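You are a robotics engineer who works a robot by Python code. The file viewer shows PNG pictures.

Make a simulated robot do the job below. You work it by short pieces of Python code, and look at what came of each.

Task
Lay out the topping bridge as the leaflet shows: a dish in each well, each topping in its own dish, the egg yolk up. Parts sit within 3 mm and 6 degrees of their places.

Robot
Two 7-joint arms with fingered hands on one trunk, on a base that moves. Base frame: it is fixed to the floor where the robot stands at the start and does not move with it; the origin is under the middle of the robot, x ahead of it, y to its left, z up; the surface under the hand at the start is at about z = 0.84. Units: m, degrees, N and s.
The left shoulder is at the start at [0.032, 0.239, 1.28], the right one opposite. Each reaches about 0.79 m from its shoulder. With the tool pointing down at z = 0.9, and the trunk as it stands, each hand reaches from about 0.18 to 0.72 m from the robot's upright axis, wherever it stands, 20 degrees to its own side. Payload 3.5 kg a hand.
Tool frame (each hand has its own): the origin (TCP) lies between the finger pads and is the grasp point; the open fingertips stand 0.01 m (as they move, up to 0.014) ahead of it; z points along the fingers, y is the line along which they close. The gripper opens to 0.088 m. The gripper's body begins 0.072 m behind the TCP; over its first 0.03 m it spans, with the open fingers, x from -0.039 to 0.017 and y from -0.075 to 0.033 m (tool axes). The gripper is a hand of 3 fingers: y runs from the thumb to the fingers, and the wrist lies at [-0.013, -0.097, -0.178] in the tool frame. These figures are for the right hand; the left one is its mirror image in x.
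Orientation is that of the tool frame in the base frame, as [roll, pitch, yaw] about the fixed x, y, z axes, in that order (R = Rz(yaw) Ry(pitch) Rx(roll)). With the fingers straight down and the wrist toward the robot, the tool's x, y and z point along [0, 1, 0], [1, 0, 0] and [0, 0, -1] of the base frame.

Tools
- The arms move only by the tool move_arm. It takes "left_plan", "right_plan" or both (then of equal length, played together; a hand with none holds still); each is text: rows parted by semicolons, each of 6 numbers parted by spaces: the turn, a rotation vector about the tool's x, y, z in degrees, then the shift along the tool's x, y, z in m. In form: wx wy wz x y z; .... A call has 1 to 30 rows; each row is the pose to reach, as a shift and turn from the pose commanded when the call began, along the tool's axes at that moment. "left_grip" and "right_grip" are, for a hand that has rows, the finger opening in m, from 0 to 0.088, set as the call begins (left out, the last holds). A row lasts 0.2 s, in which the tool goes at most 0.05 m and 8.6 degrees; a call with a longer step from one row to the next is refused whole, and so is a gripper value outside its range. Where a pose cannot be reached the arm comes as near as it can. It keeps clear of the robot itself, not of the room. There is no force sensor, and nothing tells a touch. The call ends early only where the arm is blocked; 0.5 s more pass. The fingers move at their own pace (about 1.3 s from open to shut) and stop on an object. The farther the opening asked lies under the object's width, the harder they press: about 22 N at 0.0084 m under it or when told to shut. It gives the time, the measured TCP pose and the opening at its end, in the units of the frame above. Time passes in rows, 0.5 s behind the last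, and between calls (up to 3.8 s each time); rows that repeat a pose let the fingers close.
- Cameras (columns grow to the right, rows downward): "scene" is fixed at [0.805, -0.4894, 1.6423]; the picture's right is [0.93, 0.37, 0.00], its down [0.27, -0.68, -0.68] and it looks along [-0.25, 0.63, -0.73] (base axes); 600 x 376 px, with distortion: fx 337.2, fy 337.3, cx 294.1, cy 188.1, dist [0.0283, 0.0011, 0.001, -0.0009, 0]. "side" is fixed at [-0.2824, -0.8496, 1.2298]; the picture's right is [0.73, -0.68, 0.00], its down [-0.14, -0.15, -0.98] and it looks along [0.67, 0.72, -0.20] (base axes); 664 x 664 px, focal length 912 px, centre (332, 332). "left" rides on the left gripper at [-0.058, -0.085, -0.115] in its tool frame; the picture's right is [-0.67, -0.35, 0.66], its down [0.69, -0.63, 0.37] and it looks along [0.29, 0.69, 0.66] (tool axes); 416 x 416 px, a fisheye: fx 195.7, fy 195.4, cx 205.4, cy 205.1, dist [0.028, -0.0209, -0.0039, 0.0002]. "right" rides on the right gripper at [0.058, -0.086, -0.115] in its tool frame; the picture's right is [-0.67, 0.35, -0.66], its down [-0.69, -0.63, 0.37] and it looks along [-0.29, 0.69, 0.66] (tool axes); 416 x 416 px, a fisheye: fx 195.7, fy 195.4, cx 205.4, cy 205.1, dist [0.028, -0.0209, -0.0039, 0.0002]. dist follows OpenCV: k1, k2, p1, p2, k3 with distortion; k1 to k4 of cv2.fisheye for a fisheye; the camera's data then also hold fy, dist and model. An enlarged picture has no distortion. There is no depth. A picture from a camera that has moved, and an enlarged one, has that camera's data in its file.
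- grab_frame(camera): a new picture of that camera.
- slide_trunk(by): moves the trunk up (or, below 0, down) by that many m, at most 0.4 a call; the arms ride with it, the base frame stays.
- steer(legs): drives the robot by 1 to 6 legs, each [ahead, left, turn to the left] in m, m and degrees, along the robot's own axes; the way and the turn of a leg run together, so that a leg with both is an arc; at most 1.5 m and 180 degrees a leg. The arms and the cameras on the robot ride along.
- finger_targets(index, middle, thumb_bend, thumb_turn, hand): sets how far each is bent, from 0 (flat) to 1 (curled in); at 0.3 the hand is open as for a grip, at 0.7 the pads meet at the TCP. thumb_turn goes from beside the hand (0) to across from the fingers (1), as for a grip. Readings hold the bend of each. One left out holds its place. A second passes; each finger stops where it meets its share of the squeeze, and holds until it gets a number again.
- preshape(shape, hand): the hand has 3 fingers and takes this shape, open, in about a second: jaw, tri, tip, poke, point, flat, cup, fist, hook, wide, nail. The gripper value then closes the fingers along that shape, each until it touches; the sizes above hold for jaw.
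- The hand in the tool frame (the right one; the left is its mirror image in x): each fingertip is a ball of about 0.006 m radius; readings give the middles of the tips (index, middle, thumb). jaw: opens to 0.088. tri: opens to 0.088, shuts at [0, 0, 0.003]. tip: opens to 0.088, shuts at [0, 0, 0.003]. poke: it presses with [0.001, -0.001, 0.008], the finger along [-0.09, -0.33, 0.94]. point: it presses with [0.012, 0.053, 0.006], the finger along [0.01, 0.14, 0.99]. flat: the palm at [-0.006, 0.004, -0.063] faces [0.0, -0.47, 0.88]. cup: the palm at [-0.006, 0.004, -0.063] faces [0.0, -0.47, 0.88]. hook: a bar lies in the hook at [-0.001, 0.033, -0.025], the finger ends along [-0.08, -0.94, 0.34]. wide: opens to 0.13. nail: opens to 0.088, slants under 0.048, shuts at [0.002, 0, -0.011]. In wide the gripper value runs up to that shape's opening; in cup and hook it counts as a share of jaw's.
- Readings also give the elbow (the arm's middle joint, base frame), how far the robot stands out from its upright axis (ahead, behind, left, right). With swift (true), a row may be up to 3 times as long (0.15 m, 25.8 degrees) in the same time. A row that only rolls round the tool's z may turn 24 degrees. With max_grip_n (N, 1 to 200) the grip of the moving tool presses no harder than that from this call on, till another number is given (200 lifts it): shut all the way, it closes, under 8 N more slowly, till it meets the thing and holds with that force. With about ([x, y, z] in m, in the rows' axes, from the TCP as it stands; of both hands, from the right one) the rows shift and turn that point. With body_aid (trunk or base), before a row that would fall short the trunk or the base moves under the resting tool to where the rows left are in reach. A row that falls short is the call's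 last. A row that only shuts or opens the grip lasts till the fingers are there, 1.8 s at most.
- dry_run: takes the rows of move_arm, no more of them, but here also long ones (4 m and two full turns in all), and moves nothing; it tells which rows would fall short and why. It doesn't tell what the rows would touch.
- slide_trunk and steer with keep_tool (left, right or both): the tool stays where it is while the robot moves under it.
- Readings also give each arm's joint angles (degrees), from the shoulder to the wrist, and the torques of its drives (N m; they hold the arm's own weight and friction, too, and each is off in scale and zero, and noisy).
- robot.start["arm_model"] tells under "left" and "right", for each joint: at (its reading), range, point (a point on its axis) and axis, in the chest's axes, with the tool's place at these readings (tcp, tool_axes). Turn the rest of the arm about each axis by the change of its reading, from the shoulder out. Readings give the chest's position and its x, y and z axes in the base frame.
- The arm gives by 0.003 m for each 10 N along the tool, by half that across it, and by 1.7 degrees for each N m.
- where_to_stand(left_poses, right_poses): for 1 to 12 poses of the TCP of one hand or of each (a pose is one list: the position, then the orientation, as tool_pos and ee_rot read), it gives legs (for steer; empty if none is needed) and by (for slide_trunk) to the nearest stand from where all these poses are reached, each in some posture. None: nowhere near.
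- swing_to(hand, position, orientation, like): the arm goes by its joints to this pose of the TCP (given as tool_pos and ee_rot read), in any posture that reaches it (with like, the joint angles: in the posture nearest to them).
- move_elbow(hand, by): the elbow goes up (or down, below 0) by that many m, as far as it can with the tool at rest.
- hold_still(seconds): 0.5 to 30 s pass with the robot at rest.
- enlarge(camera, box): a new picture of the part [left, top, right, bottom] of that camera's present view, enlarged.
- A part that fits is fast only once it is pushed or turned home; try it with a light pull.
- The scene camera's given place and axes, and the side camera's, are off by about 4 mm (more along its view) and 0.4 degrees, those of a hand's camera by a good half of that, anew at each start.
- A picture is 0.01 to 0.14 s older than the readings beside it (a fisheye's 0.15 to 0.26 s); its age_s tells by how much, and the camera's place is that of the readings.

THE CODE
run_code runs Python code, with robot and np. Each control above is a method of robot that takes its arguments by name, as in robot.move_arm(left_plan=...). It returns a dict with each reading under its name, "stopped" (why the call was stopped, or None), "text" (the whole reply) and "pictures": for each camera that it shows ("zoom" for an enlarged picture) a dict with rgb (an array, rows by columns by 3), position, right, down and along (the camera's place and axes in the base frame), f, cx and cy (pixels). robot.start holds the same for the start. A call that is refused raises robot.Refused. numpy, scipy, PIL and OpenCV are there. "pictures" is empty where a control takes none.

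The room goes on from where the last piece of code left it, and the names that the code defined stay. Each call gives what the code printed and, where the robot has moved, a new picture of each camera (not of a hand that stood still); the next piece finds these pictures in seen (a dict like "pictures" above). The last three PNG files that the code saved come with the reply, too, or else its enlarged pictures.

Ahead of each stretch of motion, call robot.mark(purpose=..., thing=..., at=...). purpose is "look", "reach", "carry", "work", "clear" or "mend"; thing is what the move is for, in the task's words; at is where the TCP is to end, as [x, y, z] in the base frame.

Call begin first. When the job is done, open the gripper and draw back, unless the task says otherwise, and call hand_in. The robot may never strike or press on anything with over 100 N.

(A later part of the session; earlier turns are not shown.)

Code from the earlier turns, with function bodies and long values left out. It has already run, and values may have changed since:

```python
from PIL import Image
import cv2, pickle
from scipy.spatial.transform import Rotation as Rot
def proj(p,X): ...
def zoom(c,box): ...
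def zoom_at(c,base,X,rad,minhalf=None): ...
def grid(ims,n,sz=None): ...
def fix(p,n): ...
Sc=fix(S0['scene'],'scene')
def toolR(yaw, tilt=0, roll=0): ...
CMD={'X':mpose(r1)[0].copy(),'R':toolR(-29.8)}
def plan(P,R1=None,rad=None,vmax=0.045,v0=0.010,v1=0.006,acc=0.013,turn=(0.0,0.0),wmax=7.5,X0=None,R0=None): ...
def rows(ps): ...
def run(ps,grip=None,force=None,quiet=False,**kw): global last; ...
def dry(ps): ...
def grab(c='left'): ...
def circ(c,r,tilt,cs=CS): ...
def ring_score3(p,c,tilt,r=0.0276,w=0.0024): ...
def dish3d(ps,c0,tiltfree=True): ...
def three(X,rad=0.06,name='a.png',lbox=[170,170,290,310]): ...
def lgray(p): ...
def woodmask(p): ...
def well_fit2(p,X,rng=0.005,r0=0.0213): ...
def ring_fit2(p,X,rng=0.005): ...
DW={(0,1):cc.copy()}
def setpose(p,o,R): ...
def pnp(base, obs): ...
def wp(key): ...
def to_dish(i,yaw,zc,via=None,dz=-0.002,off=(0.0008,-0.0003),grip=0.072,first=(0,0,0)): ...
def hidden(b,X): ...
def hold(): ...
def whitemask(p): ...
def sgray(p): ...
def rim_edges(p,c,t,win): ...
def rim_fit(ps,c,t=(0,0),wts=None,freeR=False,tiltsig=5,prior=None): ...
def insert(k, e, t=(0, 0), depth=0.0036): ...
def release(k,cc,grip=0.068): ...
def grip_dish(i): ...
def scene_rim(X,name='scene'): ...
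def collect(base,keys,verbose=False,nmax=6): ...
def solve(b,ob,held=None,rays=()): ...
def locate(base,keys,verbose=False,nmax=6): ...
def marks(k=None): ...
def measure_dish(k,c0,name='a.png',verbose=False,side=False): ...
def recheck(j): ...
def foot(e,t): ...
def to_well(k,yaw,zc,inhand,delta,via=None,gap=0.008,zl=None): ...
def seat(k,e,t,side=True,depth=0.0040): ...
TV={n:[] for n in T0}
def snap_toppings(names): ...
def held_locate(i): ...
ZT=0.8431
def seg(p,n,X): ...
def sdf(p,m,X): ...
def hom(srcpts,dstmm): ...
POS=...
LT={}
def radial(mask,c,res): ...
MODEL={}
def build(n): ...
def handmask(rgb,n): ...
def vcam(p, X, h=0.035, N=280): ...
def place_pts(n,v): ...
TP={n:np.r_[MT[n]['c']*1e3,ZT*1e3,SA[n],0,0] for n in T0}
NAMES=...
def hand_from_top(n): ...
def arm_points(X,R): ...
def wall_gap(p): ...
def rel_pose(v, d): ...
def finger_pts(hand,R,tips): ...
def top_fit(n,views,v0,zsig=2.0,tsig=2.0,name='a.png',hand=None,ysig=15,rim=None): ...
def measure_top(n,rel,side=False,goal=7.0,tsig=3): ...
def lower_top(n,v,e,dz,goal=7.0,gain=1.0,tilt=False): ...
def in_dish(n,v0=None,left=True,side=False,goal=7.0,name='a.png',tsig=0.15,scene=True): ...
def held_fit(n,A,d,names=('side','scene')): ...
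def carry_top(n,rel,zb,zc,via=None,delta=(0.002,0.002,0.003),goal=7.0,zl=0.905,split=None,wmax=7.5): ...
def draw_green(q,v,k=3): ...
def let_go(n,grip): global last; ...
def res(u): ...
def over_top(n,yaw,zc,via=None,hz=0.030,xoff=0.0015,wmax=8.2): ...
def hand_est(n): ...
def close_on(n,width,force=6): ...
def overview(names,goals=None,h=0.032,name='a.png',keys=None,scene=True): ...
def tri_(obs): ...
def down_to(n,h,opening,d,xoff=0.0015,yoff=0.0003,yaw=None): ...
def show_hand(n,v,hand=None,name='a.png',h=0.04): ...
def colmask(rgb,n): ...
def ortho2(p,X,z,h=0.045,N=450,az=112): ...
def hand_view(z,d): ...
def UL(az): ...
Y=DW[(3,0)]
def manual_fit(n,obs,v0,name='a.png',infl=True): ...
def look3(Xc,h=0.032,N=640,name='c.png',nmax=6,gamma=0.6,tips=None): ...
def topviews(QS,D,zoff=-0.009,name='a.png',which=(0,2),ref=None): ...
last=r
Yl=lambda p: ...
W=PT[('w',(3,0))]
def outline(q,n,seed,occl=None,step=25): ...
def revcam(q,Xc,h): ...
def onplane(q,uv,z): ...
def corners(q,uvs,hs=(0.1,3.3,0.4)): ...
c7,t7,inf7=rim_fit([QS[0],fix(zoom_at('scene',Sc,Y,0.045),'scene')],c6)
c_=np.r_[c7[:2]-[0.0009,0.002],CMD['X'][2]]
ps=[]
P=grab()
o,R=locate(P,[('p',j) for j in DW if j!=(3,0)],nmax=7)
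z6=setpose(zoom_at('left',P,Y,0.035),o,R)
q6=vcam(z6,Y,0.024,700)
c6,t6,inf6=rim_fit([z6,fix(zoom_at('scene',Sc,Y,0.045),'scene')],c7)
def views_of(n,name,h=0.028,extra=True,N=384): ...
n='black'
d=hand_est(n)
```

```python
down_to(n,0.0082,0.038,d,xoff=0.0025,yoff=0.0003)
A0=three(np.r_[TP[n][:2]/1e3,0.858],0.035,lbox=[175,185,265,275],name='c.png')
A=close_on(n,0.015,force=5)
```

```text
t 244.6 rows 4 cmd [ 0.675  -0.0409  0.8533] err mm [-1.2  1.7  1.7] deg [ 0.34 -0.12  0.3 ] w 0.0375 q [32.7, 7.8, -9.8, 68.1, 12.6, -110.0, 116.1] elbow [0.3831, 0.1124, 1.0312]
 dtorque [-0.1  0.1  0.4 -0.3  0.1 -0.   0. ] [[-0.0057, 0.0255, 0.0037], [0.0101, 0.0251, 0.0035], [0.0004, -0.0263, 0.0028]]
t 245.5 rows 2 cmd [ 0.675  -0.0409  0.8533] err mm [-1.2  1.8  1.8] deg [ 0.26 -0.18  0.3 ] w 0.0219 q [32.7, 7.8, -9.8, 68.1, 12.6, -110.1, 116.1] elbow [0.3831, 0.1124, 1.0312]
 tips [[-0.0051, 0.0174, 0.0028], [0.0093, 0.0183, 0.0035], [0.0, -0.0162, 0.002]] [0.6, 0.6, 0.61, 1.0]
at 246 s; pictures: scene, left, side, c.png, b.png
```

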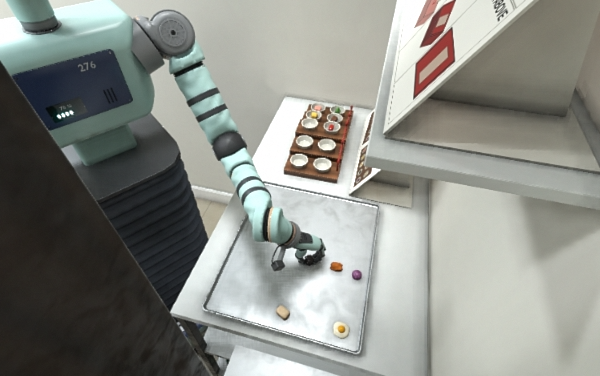

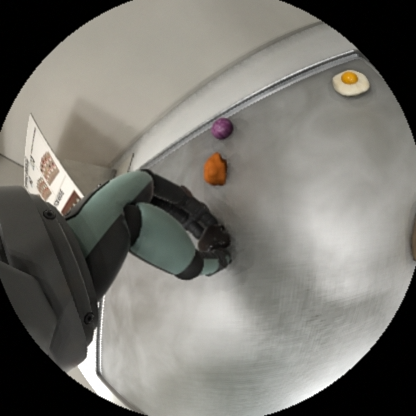

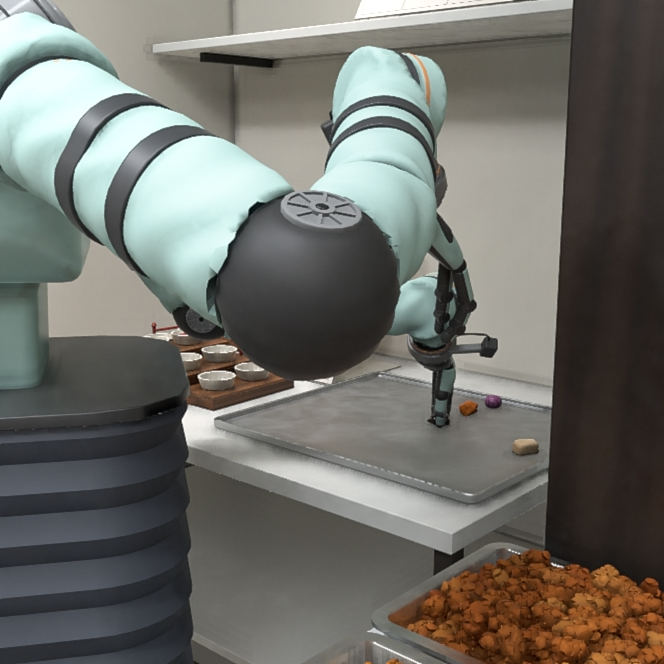

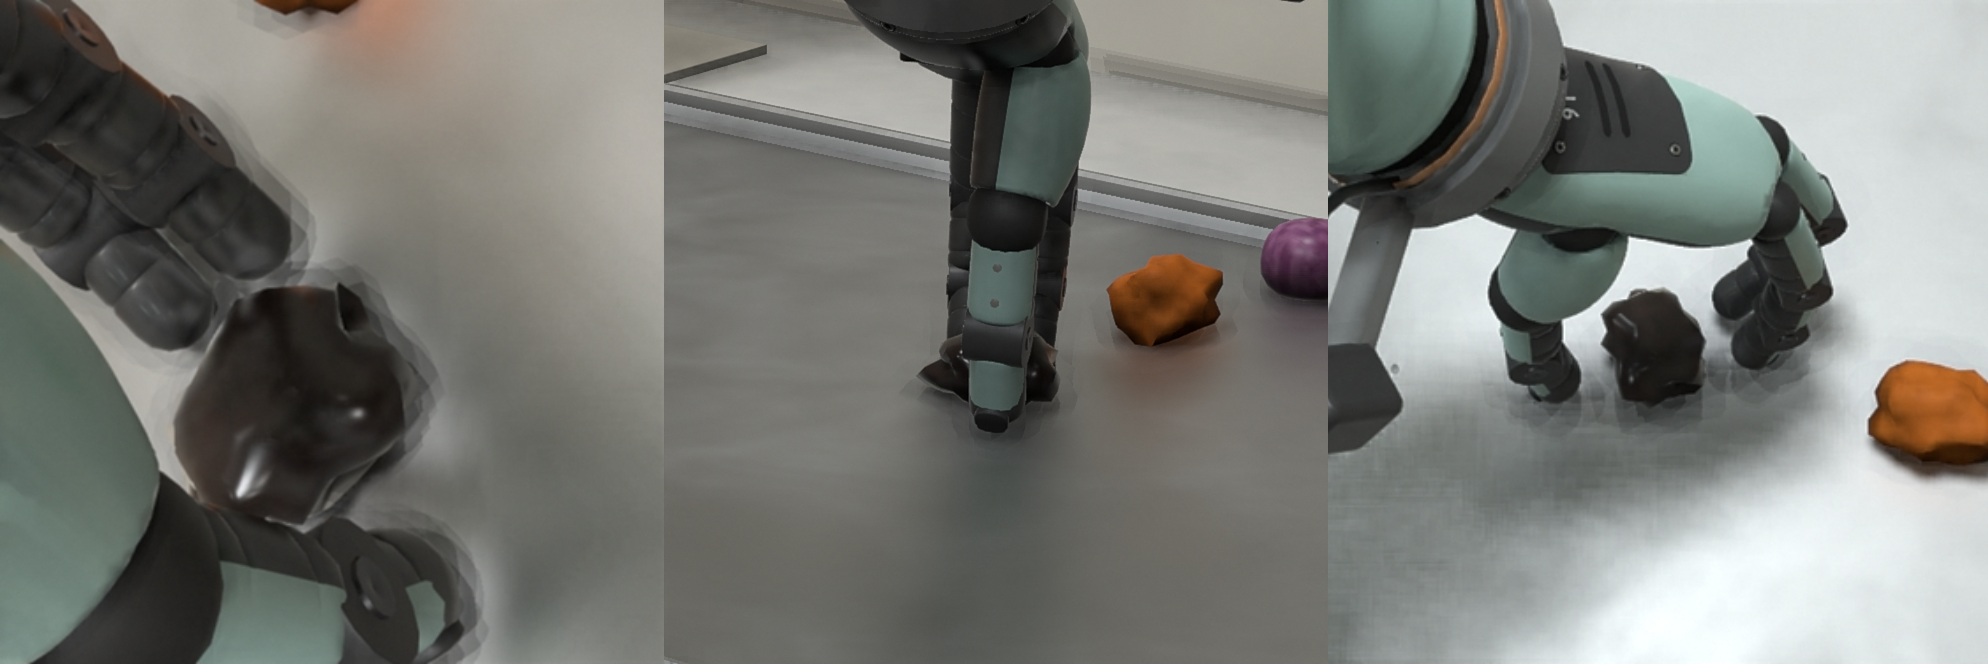

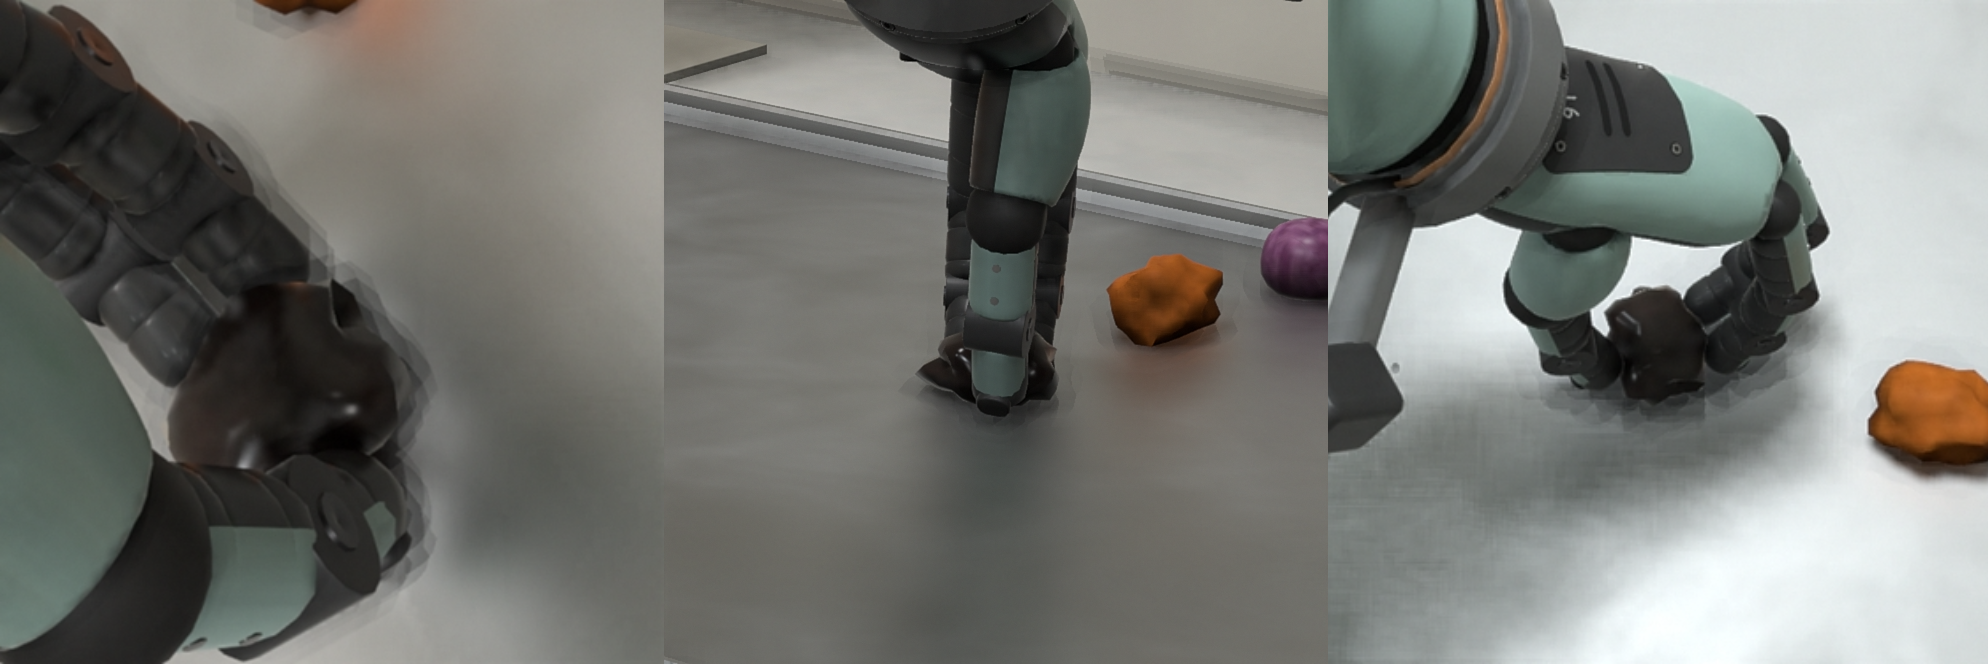

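```python
v=TP[n]+[0.6,0.5,0,0,0,0]; dd_=np.array([0.0005,0.0013,0.0023]); REL=rel_pose(v,dd_); print(REL); GRIPMIN=0.018
def carry_top(n,rel,zb,zc,via=None,delta=(0.002,0.002,0.003),goal=7.0,zl=0.905,split=None,wmax=7.5,dwell=1):
    k=POS[n]; ih,dy=rel; Rw=toolR(goal-dy); H=DW[k]+[0,0,zb]-Rw@ih-np.array(delta); X=CMD['X']
    q,e,p=arm_points(H,Rw); print('ik',q.round(),round(e,4),'wall gaps',wall_gap(p)); assert min(wall_gap(p))>0.06
    P=[np.r_[X[:2],zl]]+([] if via is None else [np.array(v) for v in via])+[np.r_[H[:2],zc],H]
    rad=[(zl-X[2]-0.012,0.07)]+[0.08]*(0 if via is None else len(via))+[(0.04,max(0.008,zc-H[2]-0.012))]
    ps=plan(P,Rw,rad=rad,turn=(0.02,0.025),v0=0.004,v1=0.001,acc=0.011,wmax=wmax); ps=ps+ps[-1:]*dwell; print('rows',len(ps))
    robot.mark(purpose='carry',thing=NAMES[n]+' to its dish',at=H.tolist())
    if split is None and len(ps)>30: split=len(ps)-30
    if split:
        t=dry(ps[::2]+ps[-1:]); print(t); assert t.startswith('every')
        r=run(ps[:split]); print(r['left_fingertips']); assert r['left_width']>GRIPMIN, 'slipped'; ps=ps[split:]
    t=dry(ps); print(t); assert t.startswith('every')
    return run(ps)
carry_top(n,REL,0.003,0.935,via=[(0.56,0.20,0.925)],delta=(0.001,0.002,0.003),goal=7)
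print(last['left_fingertips'])
v,e=measure_top(n,REL,side=True)
Vv,hand=show_hand(n,v,name='c.png')
```

```text
(array([0.0027, 0.0015, 0.0125]), np.float64(-1.4210854715202004e-14))
ik [-48.  49.  22. 122.  45. -58.  62.] 0.0001 wall gaps [0.183, 0.213, 0.324, 0.324]
rows 16
every row is in reach
t 249.6 rows 16 cmd [0.5107 0.3623 0.9093] err mm [-0.7  1.8  1.8] deg [ 0.25  0.43 -0.1 ] w 0.0192 q [-43.4, 40.1, 26.7, 122.3, 49.4, -65.8, 52.4] elbow [0.1388, 0.4447, 1.1183]
[[-0.0051, 0.0174, 0.0028], [0.0089, 0.0154, 0.0037], [0.0, -0.0154, 0.002]]
 pnp n 5 [-1.  -0.4 -1.1] [-0.09 -0.09  0.  ] maxres 2.5 hand-cmd [1.4 2.8 1.7] sd [0.49 0.48 0.47]
 fit black [515.4 370.  897.5  -6.4  26.6  -0.3] n [11, 5, 6] med mm 0.13
OFFSET from dish rim centre [2.5 2.8 0.7] yaw err -13.4 tilt [26.6 -0.3] predicted [0.4 0.8 1.7] tip over rim 10.2
 pnp n 6 [-0.9 -0.6 -1.2] [-0.06 -0.08 -0.  ] maxres 0.7 hand-cmd [1.4 2.6 1.6] sd [0.44 0.42 0.46]
at 250 s; pictures: scene, left, side, b.png, a.png, c.png
```

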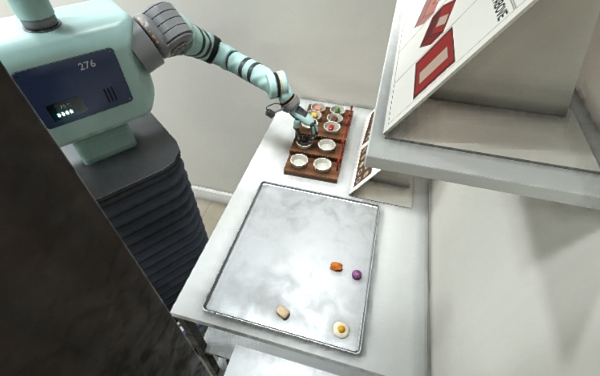

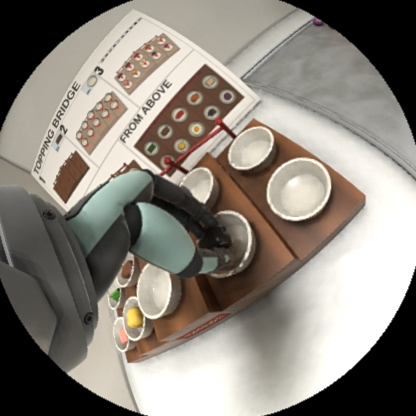

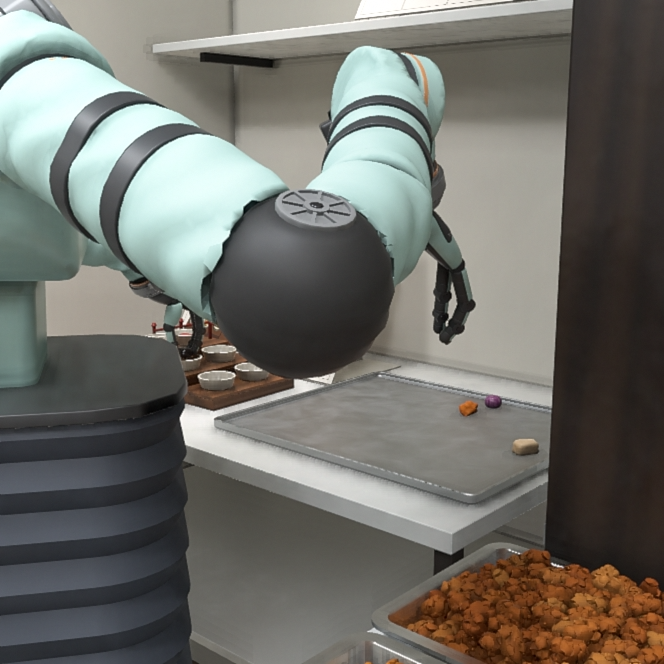

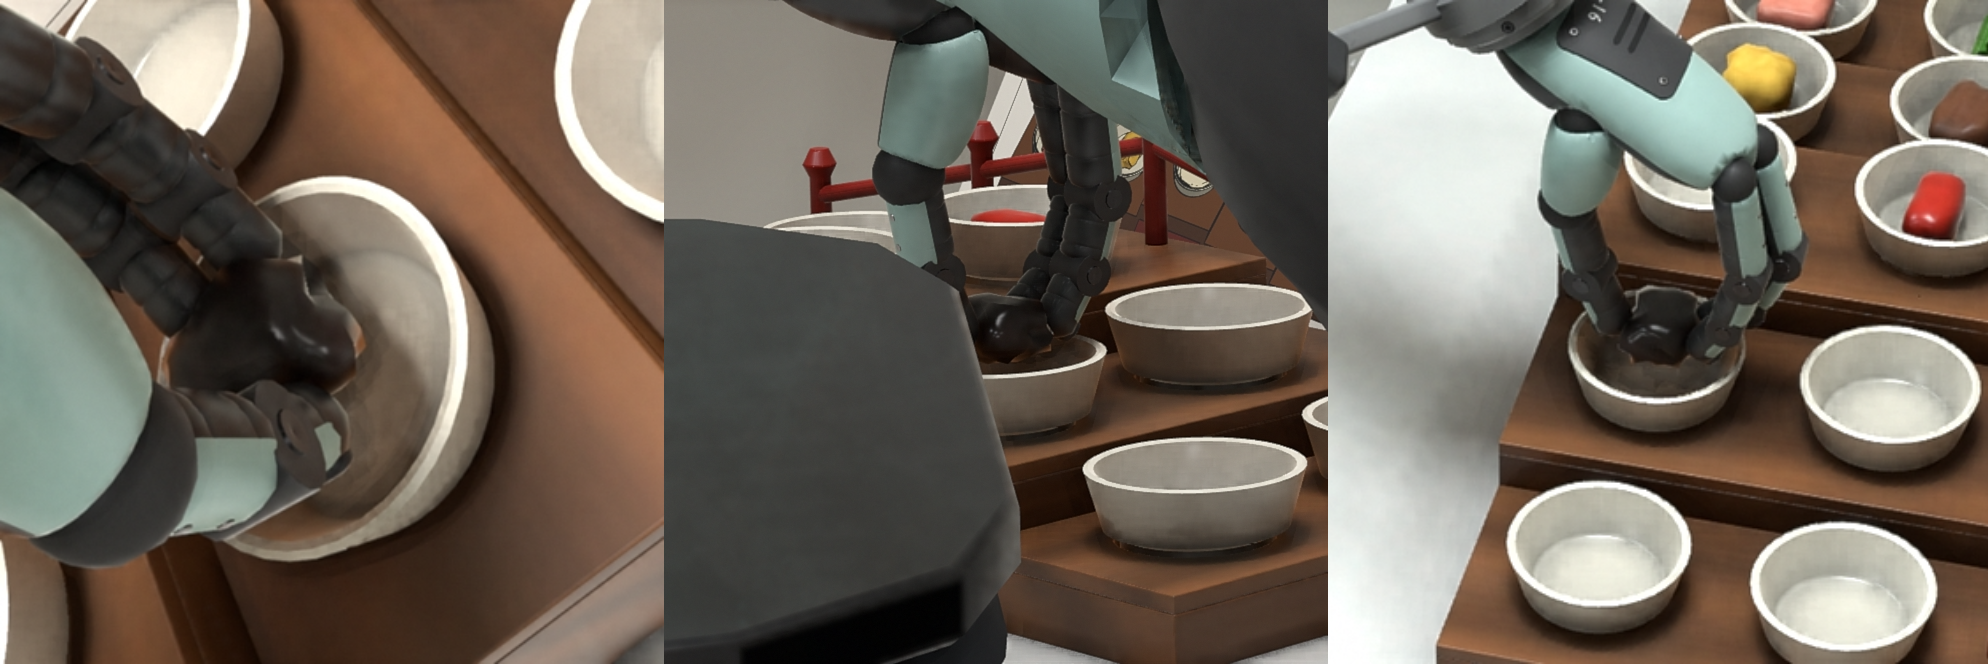

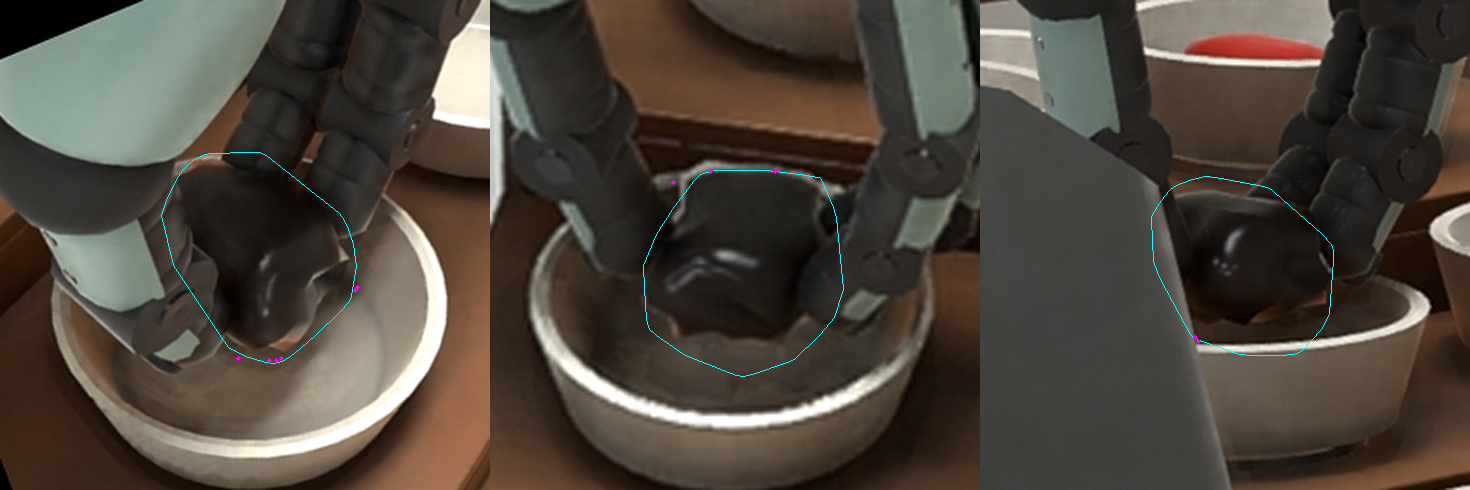

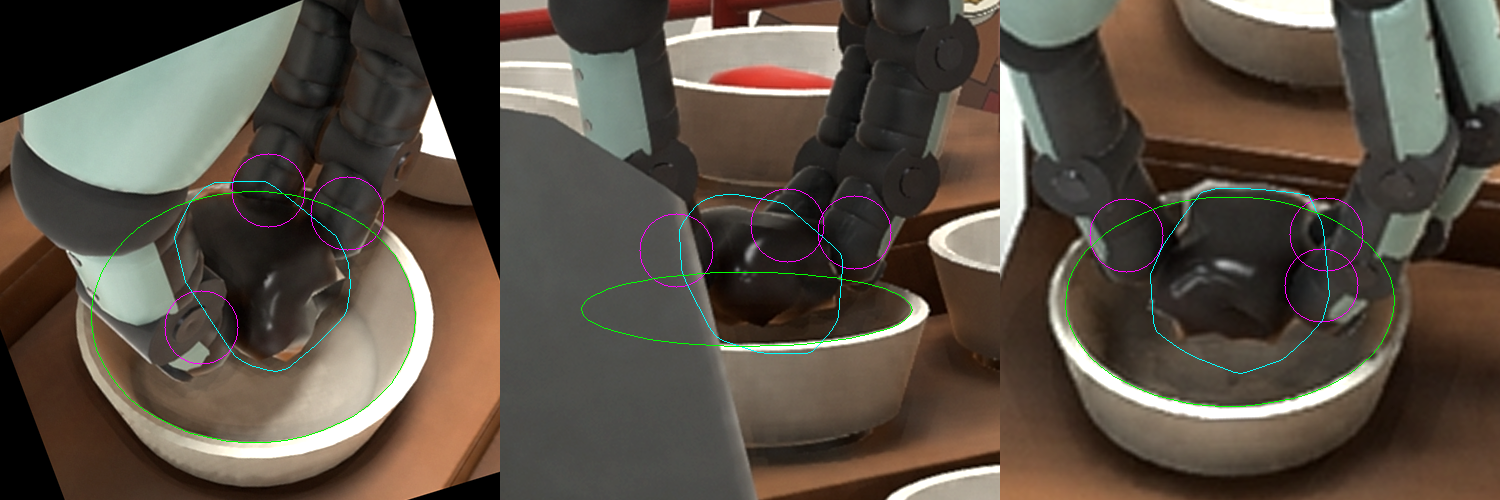

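```python
zA=A['left']; zB=zoom('left',[175,185,265,275])
g_=lambda im,gm=0.45: np.clip(255*(im/255.)**gm,0,255).astype(np.uint8)
Image.fromarray(np.hstack([g_(cv2.resize(zA['rgb'],(900,900),interpolation=cv2.INTER_CUBIC)[280:760,150:650]),g_(cv2.resize(zB['rgb'],(900,900),interpolation=cv2.INTER_CUBIC)[280:760,150:650])]).repeat(2,0).repeat(2,1)).save('a.png')
Dk=DW[POS[n]]; QS=look3(Dk+[0,0,0.006],gamma=0.45,name='b.png')
```

```text
pnp n 6 [-1.  -0.2 -1. ] [-0.09 -0.15  0.01] maxres 2.5 hand-cmd [1.4 3.  1.9] sd [0.46 0.46 0.5 ]
at 250 s; pictures: a.png, b.png
```

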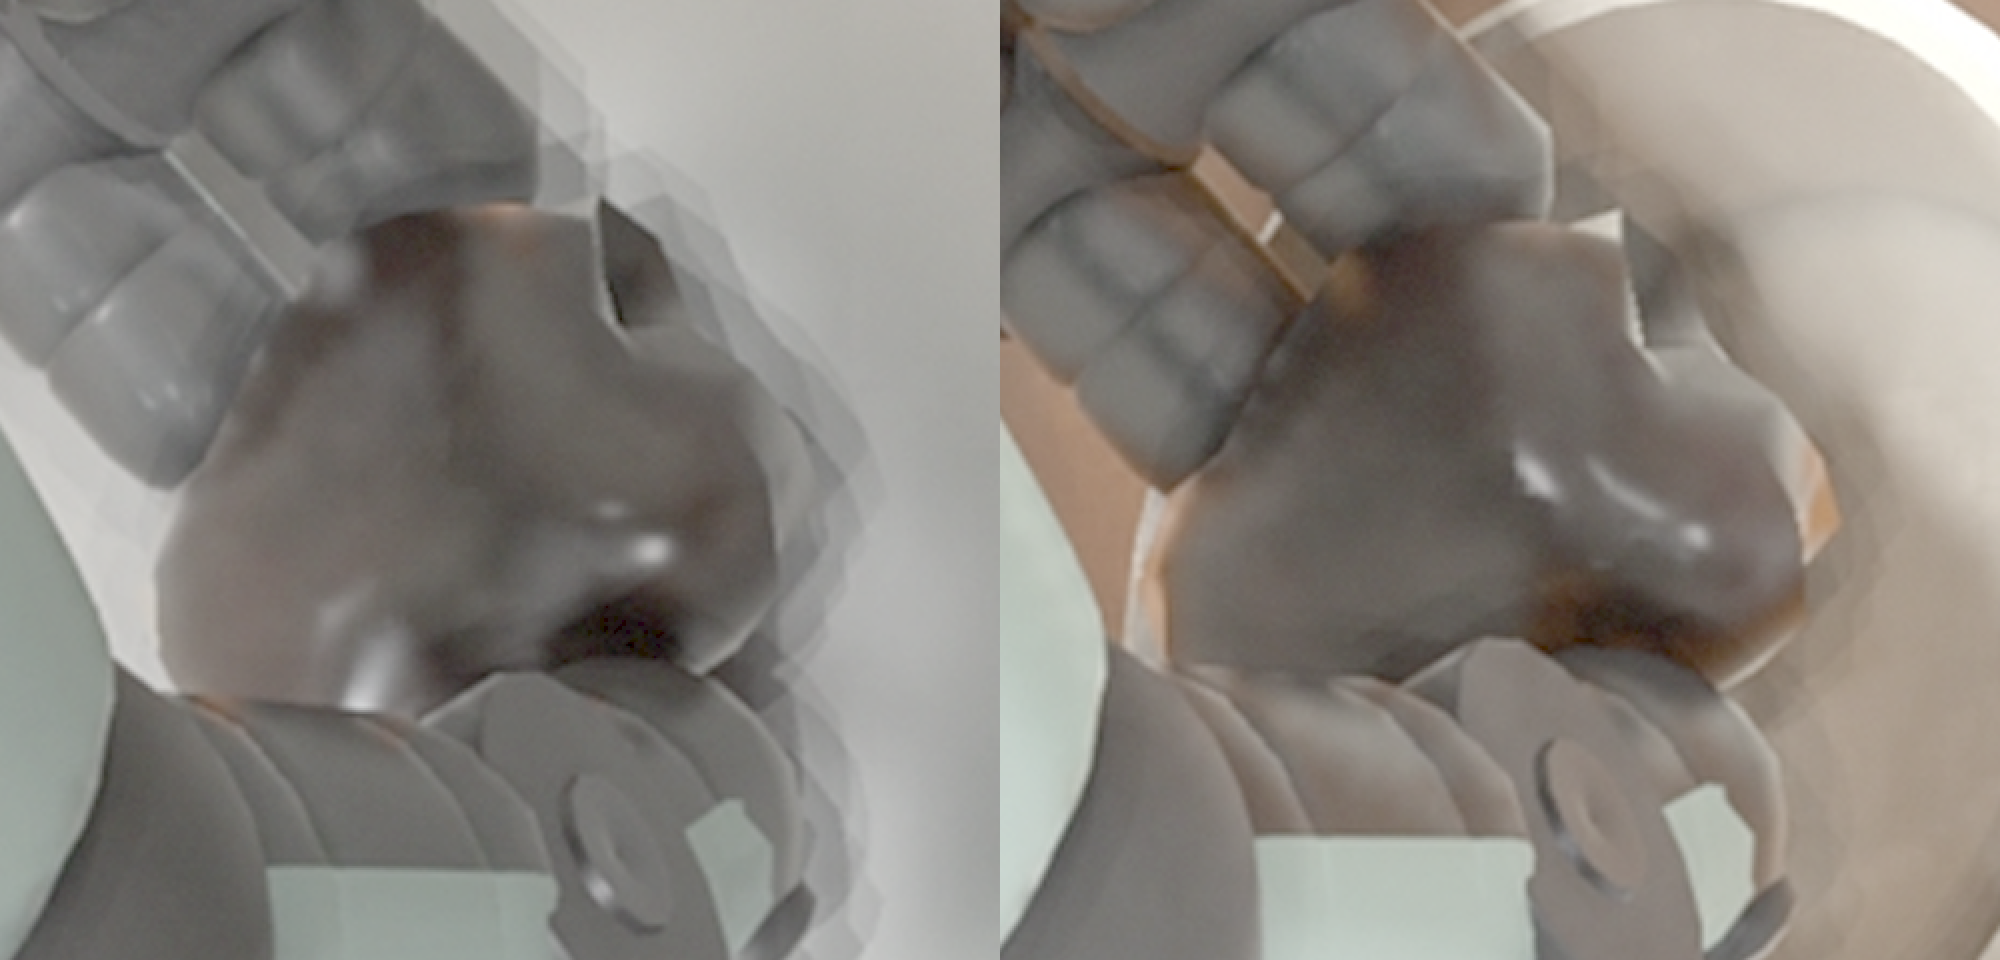

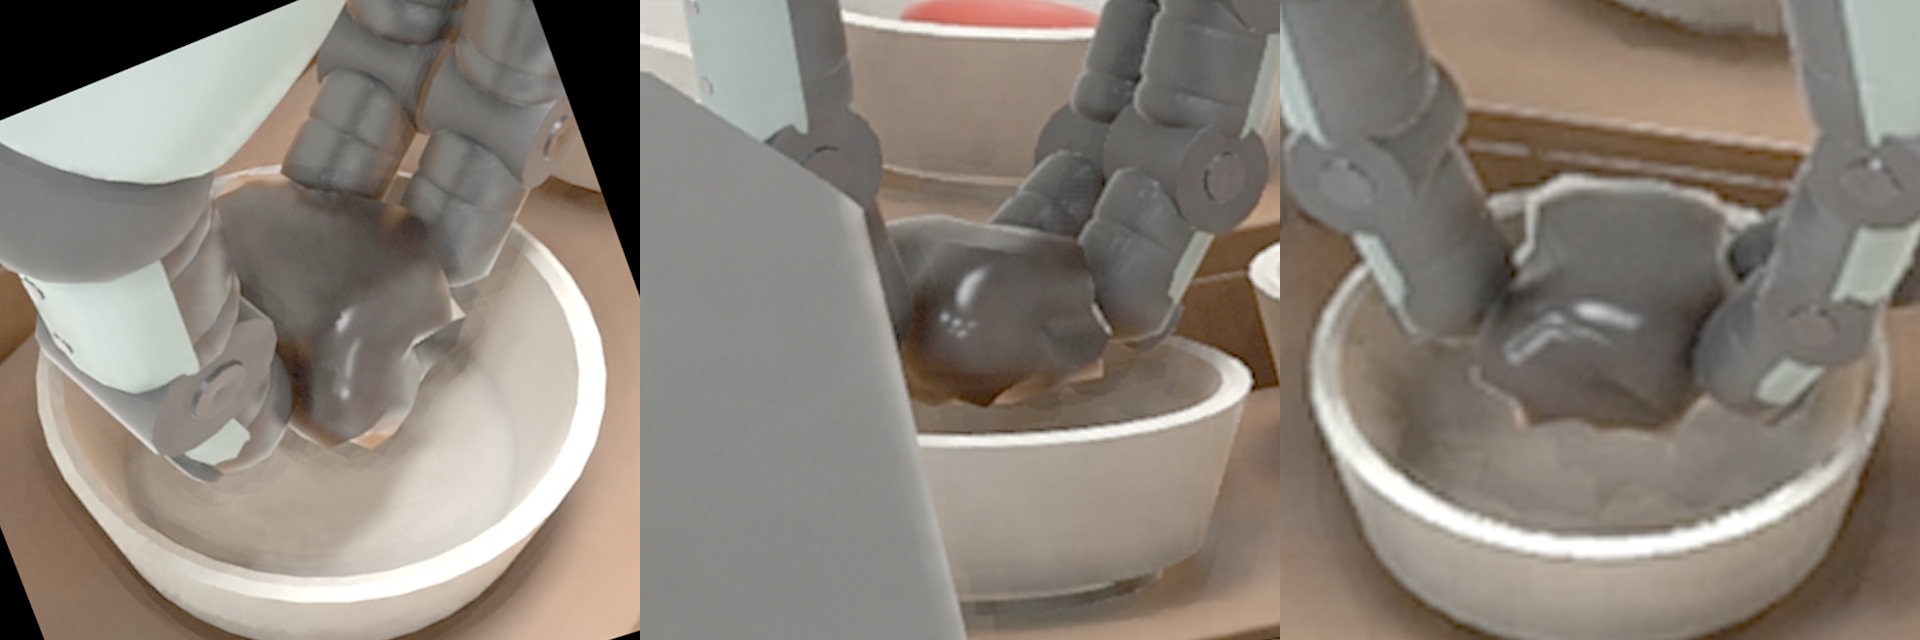

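```python
def lower_top(n,v,e,dz,goal=7.0,force=None):
    c=CMD['X']+CMD['R']@REL[0]; Rz=Rot.from_euler('z',(goal-v[3]),degrees=True).as_matrix()
    Xn=c+[-e[0]/1e3,-e[1]/1e3,-dz]+Rz@(CMD['X']-c); ps=plan([Xn],Rz@CMD['R'],v0=0.003,v1=0.001,acc=0.002,wmax=4)
    tq=np.array(last['left_joint torques']); r=run(ps+ps[-1:],force=force); print(' dtorque',(np.array(r['left_joint torques'])-tq).round(1),r['left_fingertips'],r['left_bend']); return r
v=np.r_[Dk*1e3+[-0.1,0.7,1.2],5.5,0,0]; e=np.array([-0.3,0.4,1.2])
lower_top(n,v,e,0.004,force=2)
QS=look3(Dk+[0,0,0.006],gamma=0.45,name='b.png')
```

```text
t 250.5 rows 3 cmd [0.5111 0.3619 0.9053] err mm [-0.1  2.2  1. ] deg [ 0.25  0.34 -0.3 ] w 0.0203 q [-42.7, 39.1, 26.2, 122.1, 48.1, -66.6, 53.6] elbow [0.1397, 0.4438, 1.1137]
 dtorque [-0.7 -0.9  0.2  0.  -0.   0.1 -0. ] [[-0.0049, 0.0165, 0.0037], [0.0089, 0.0161, 0.0029], [0.0001, -0.0155, 0.0025]] [0.6, 0.61, 0.6, 1.0]
 pnp n 6 [2.1 0.2 1.1] [ 0.08 -0.06  0.12] maxres 3.5 hand-cmd [2.1 2.3 2.5] sd [0.45 0.44 0.44]
at 251 s; pictures: scene, left, side, b.png
```

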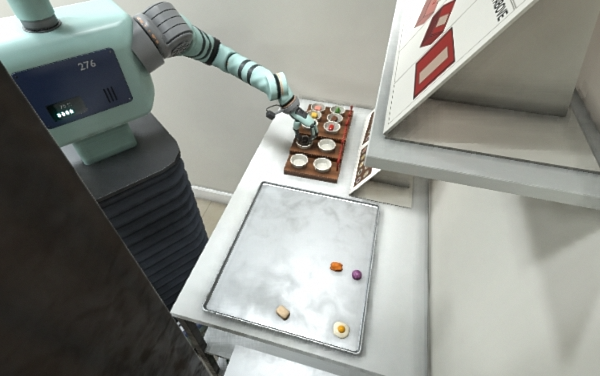

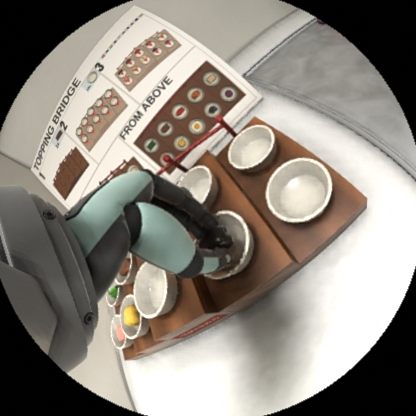

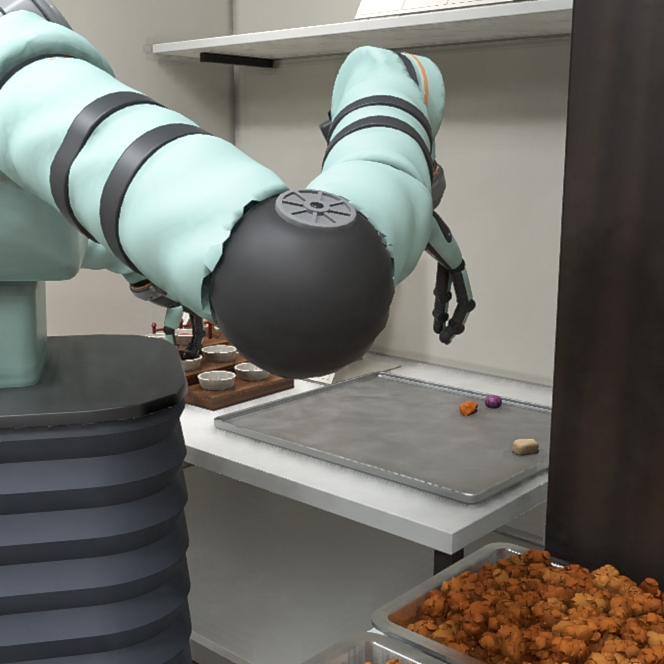

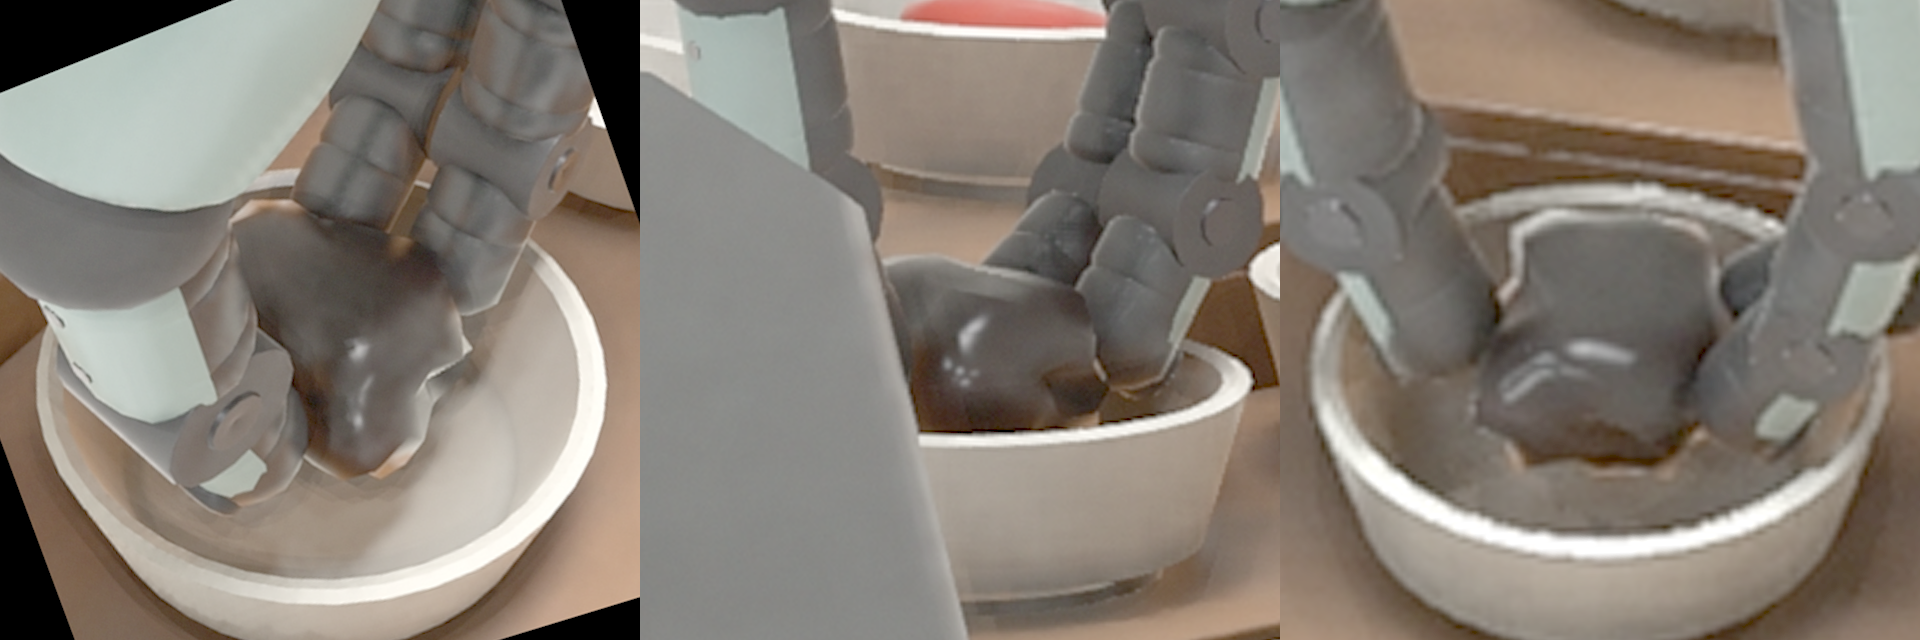

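```python
let_go(n,0.0262)
QS=look3(Dk-[0,0,0.004],gamma=0.5,name='b.png')
def draw_goal(QS,n,v=None,name='a.png',which=(0,2),gamma=0.55):
    v=np.r_[DW[POS[n]]*1e3-[0,0,15.3],7,0,0] if v is None else v; ims=[]
    for i in which:
        q=QS[i]; im=g_(q['rgb'],gamma).copy(); cv2.polylines(im,[cv2.convexHull(proj(q,place_pts(n,v)).round().astype(np.int32))],True,(0,255,255),1); ims.append(im)
    Image.fromarray(np.hstack(ims)).save(name)
draw_goal(QS,n)
```

```text
t 251.7 rows 2 cmd [0.5111 0.3619 0.9053] err mm [-0.1  2.4  1.1] deg [ 0.25  0.34 -0.3 ] w 0.0253 q [-42.7, 39.1, 26.2, 122.1, 48.1, -66.6, 53.6] elbow [0.1397, 0.4438, 1.1137]
 tips [[-0.0046, 0.0195, 0.004], [0.0089, 0.0197, 0.0031], [-0.0001, -0.0184, 0.0017]]
 pnp n 6 [ 1.8 -0.   0.6] [ 0.06 -0.08  0.15] maxres 2.6 hand-cmd [1.6 2.2 2.1] sd [0.44 0.43 0.46]
at 252 s; pictures: scene, left, side, b.png, a.png
```

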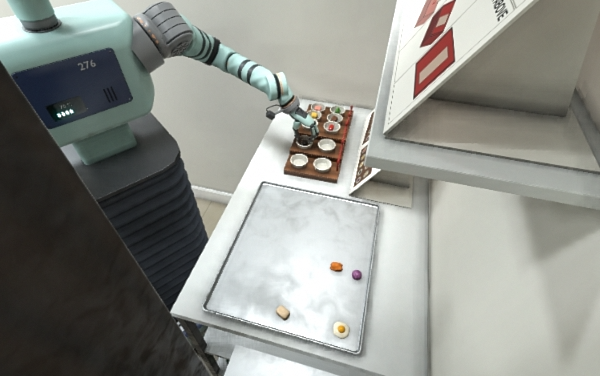

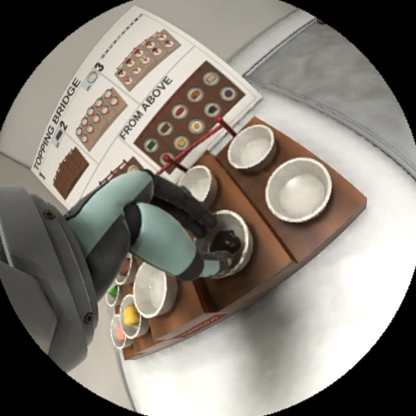

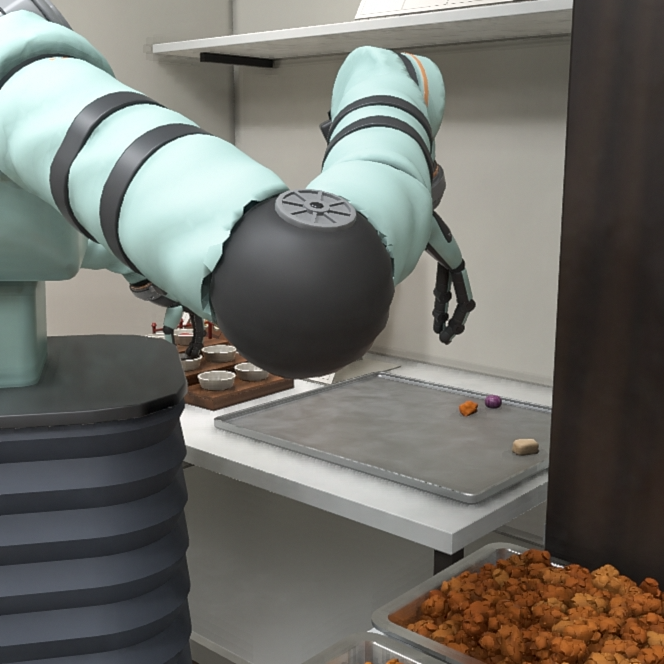

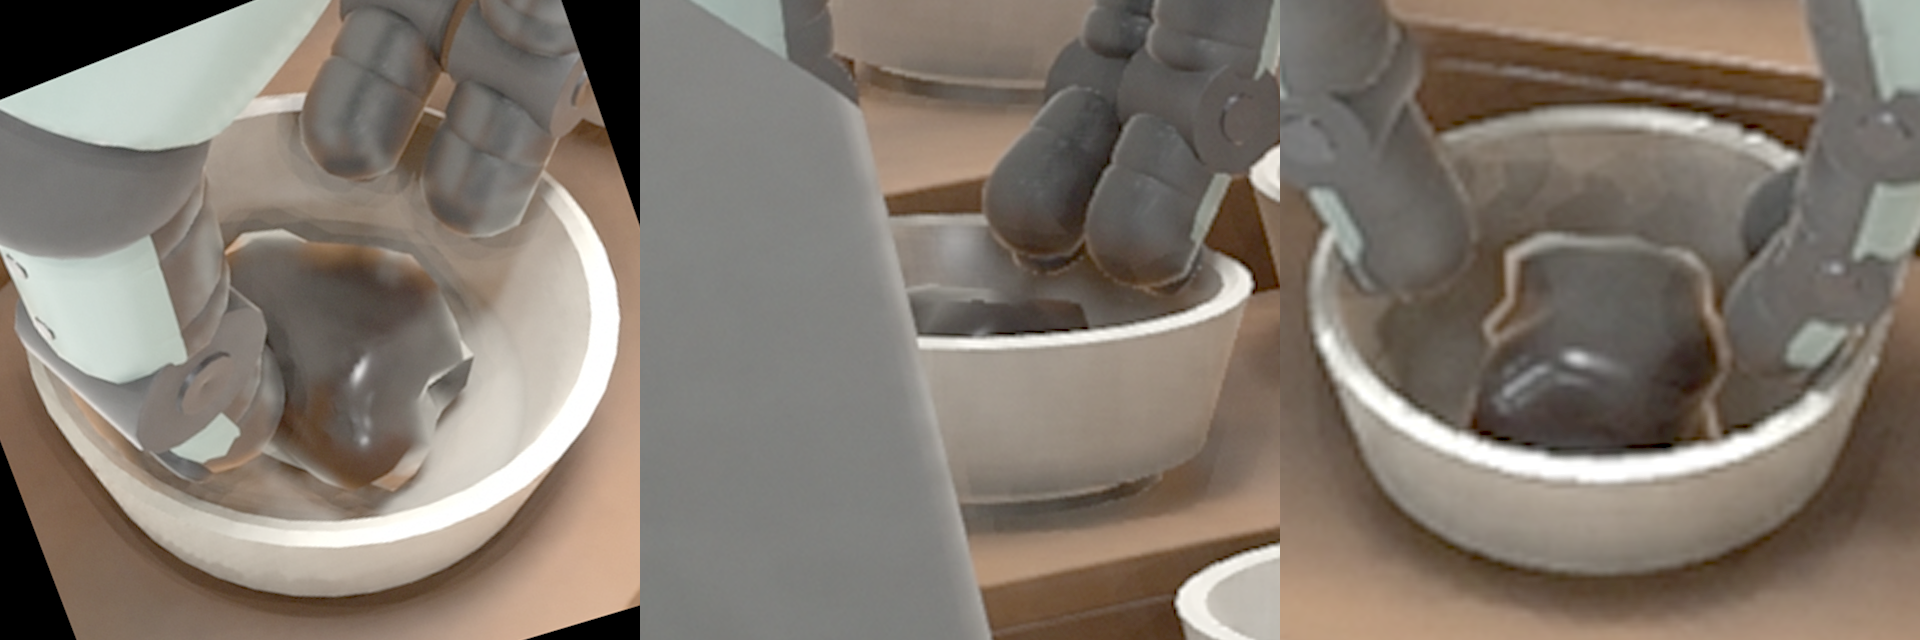

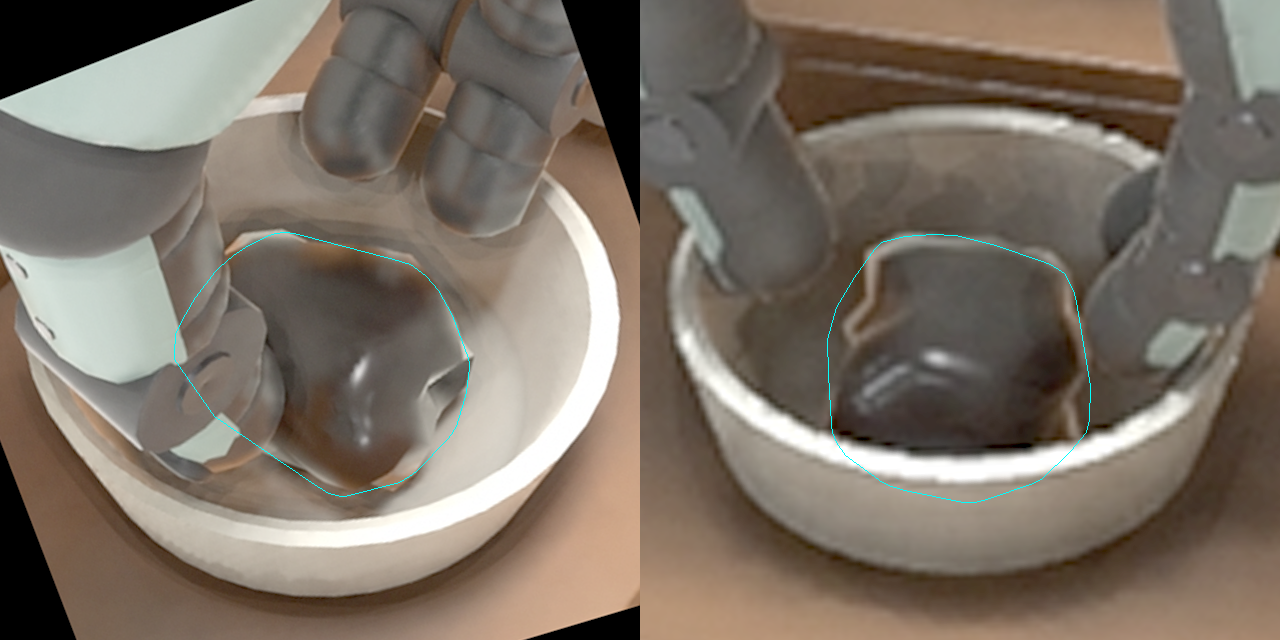

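```python
up=[(CMD['X']+[0,0,0.04],CMD['R']),(np.array([0.6,0.15,0.93]),toolR(-25))]
for m_,yws in (('orange',(-77,-65)),('purple',(-25,-45,-60,-80)),('tan',(-107,73,-17)),('egg',(-30,-50,-80))):
    for yw in yws:
        G=np.r_[TP[m_][:2]/1e3,0.853]; print(m_,yw,dry(up+[(G+[0,0,0.04],toolR(yw)),(G,toolR(yw))])[:230])
ims=[]
for m_ in ('purple','egg'):
    X=np.r_[TP[m_][:2]/1e3,ZT]; print(m_,(MODEL[m_].min(0)*1e3).round(1),(MODEL[m_].max(0)*1e3).round(1))
    for p in (fix(zoom_at('scene',Sc,X,0.06),'scene'),):
        for z in (ZT,ZT+0.009):
            im=ortho2(p,X,z,h=0.05,N=500,az=0).copy()
            for k_ in range(-40,41,10): cv2.line(im,(247,250+k_*5),(253,250+k_*5),(0,255,0),1); cv2.line(im,(250+k_*5,247),(250+k_*5,253),(0,255,0),1)
            ims.append(im)
Image.fromarray(grid(ims,4)).save('a.png'); views_of('purple','b.png'); views_of('egg','c.png')
```

```text
orange -77 every row is in reach
orange -65 every row is in reach
purple -25 every row is in reach
purple -45 every row is in reach
purple -60 left hand would fall short: row 3, 4 (row 3: the arm is stretched; short by 0.003 m and 0.0 degrees; the last pose is in reach with the trunk moved by -0.15 m; with body_aid the robot looks for a place from which the rows are in r
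purple -80 left hand would fall short: row 3, 4 (row 3: the arm is stretched; short by 0.027 m and 5.0 degrees; the last pose is in reach with the trunk moved by -0.2 m; with body_aid the robot looks for a place from which the rows are in re
tan -107 left hand would fall short: row 3, 4 (row 3: the arm is stretched; short by 0.004 m and 1.0 degrees; the last pose is in reach with the trunk moved by -0.15 m; with body_aid the robot looks for a place from which the rows are in r
tan 73 left hand would fall short: row 3, 4 (row 3: the arm is stretched; short by 0.042 m and 11.0 degrees; the last pose is in reach with the trunk moved by -0.2 m; with body_aid the robot looks for a place from which the rows are in r
tan -17 every row is in reach
egg -30 left hand would fall short: row 3, 4 (row 3: the arm is stretched; short by 0.036 m and 0.0 degrees; the last pose is in reach with the trunk moved by -0.15 m; with body_aid the robot looks for a place from which the rows are in r
egg -50 left hand would fall short: row 3, 4 (row 3: the arm is stretched; short by 0.046 m and 3.0 degrees; the last pose is in reach with the trunk moved by -0.2 m; with body_aid the robot looks for a place from which the rows are in re
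egg -80 left hand would fall short: row 3, 4 (row 3: the arm is stretched; short by 0.076 m and 11.0 degrees; the last pose is in reach with the trunk moved by -0.25 m; with body_aid the robot looks for a place from which the rows are in 
purple [-12.4 -13.1   0. ] [12.8 12.5 18.4]
egg [-18.7 -19.4   0. ] [18.9 18.6  5.6]
purple [802.2846 -32.512  843.1      0.       0.       0.    ] [-12.4 -13.1   0. ] [12.8 12.5 18.4]
egg [ 802.997  -177.7654  843.1       8.        0.        0.    ] [-18.7 -19.4   0. ] [18.9 18.6  5.6]
at 252 s; pictures: scene, side, a.png, b.png, c.png
```

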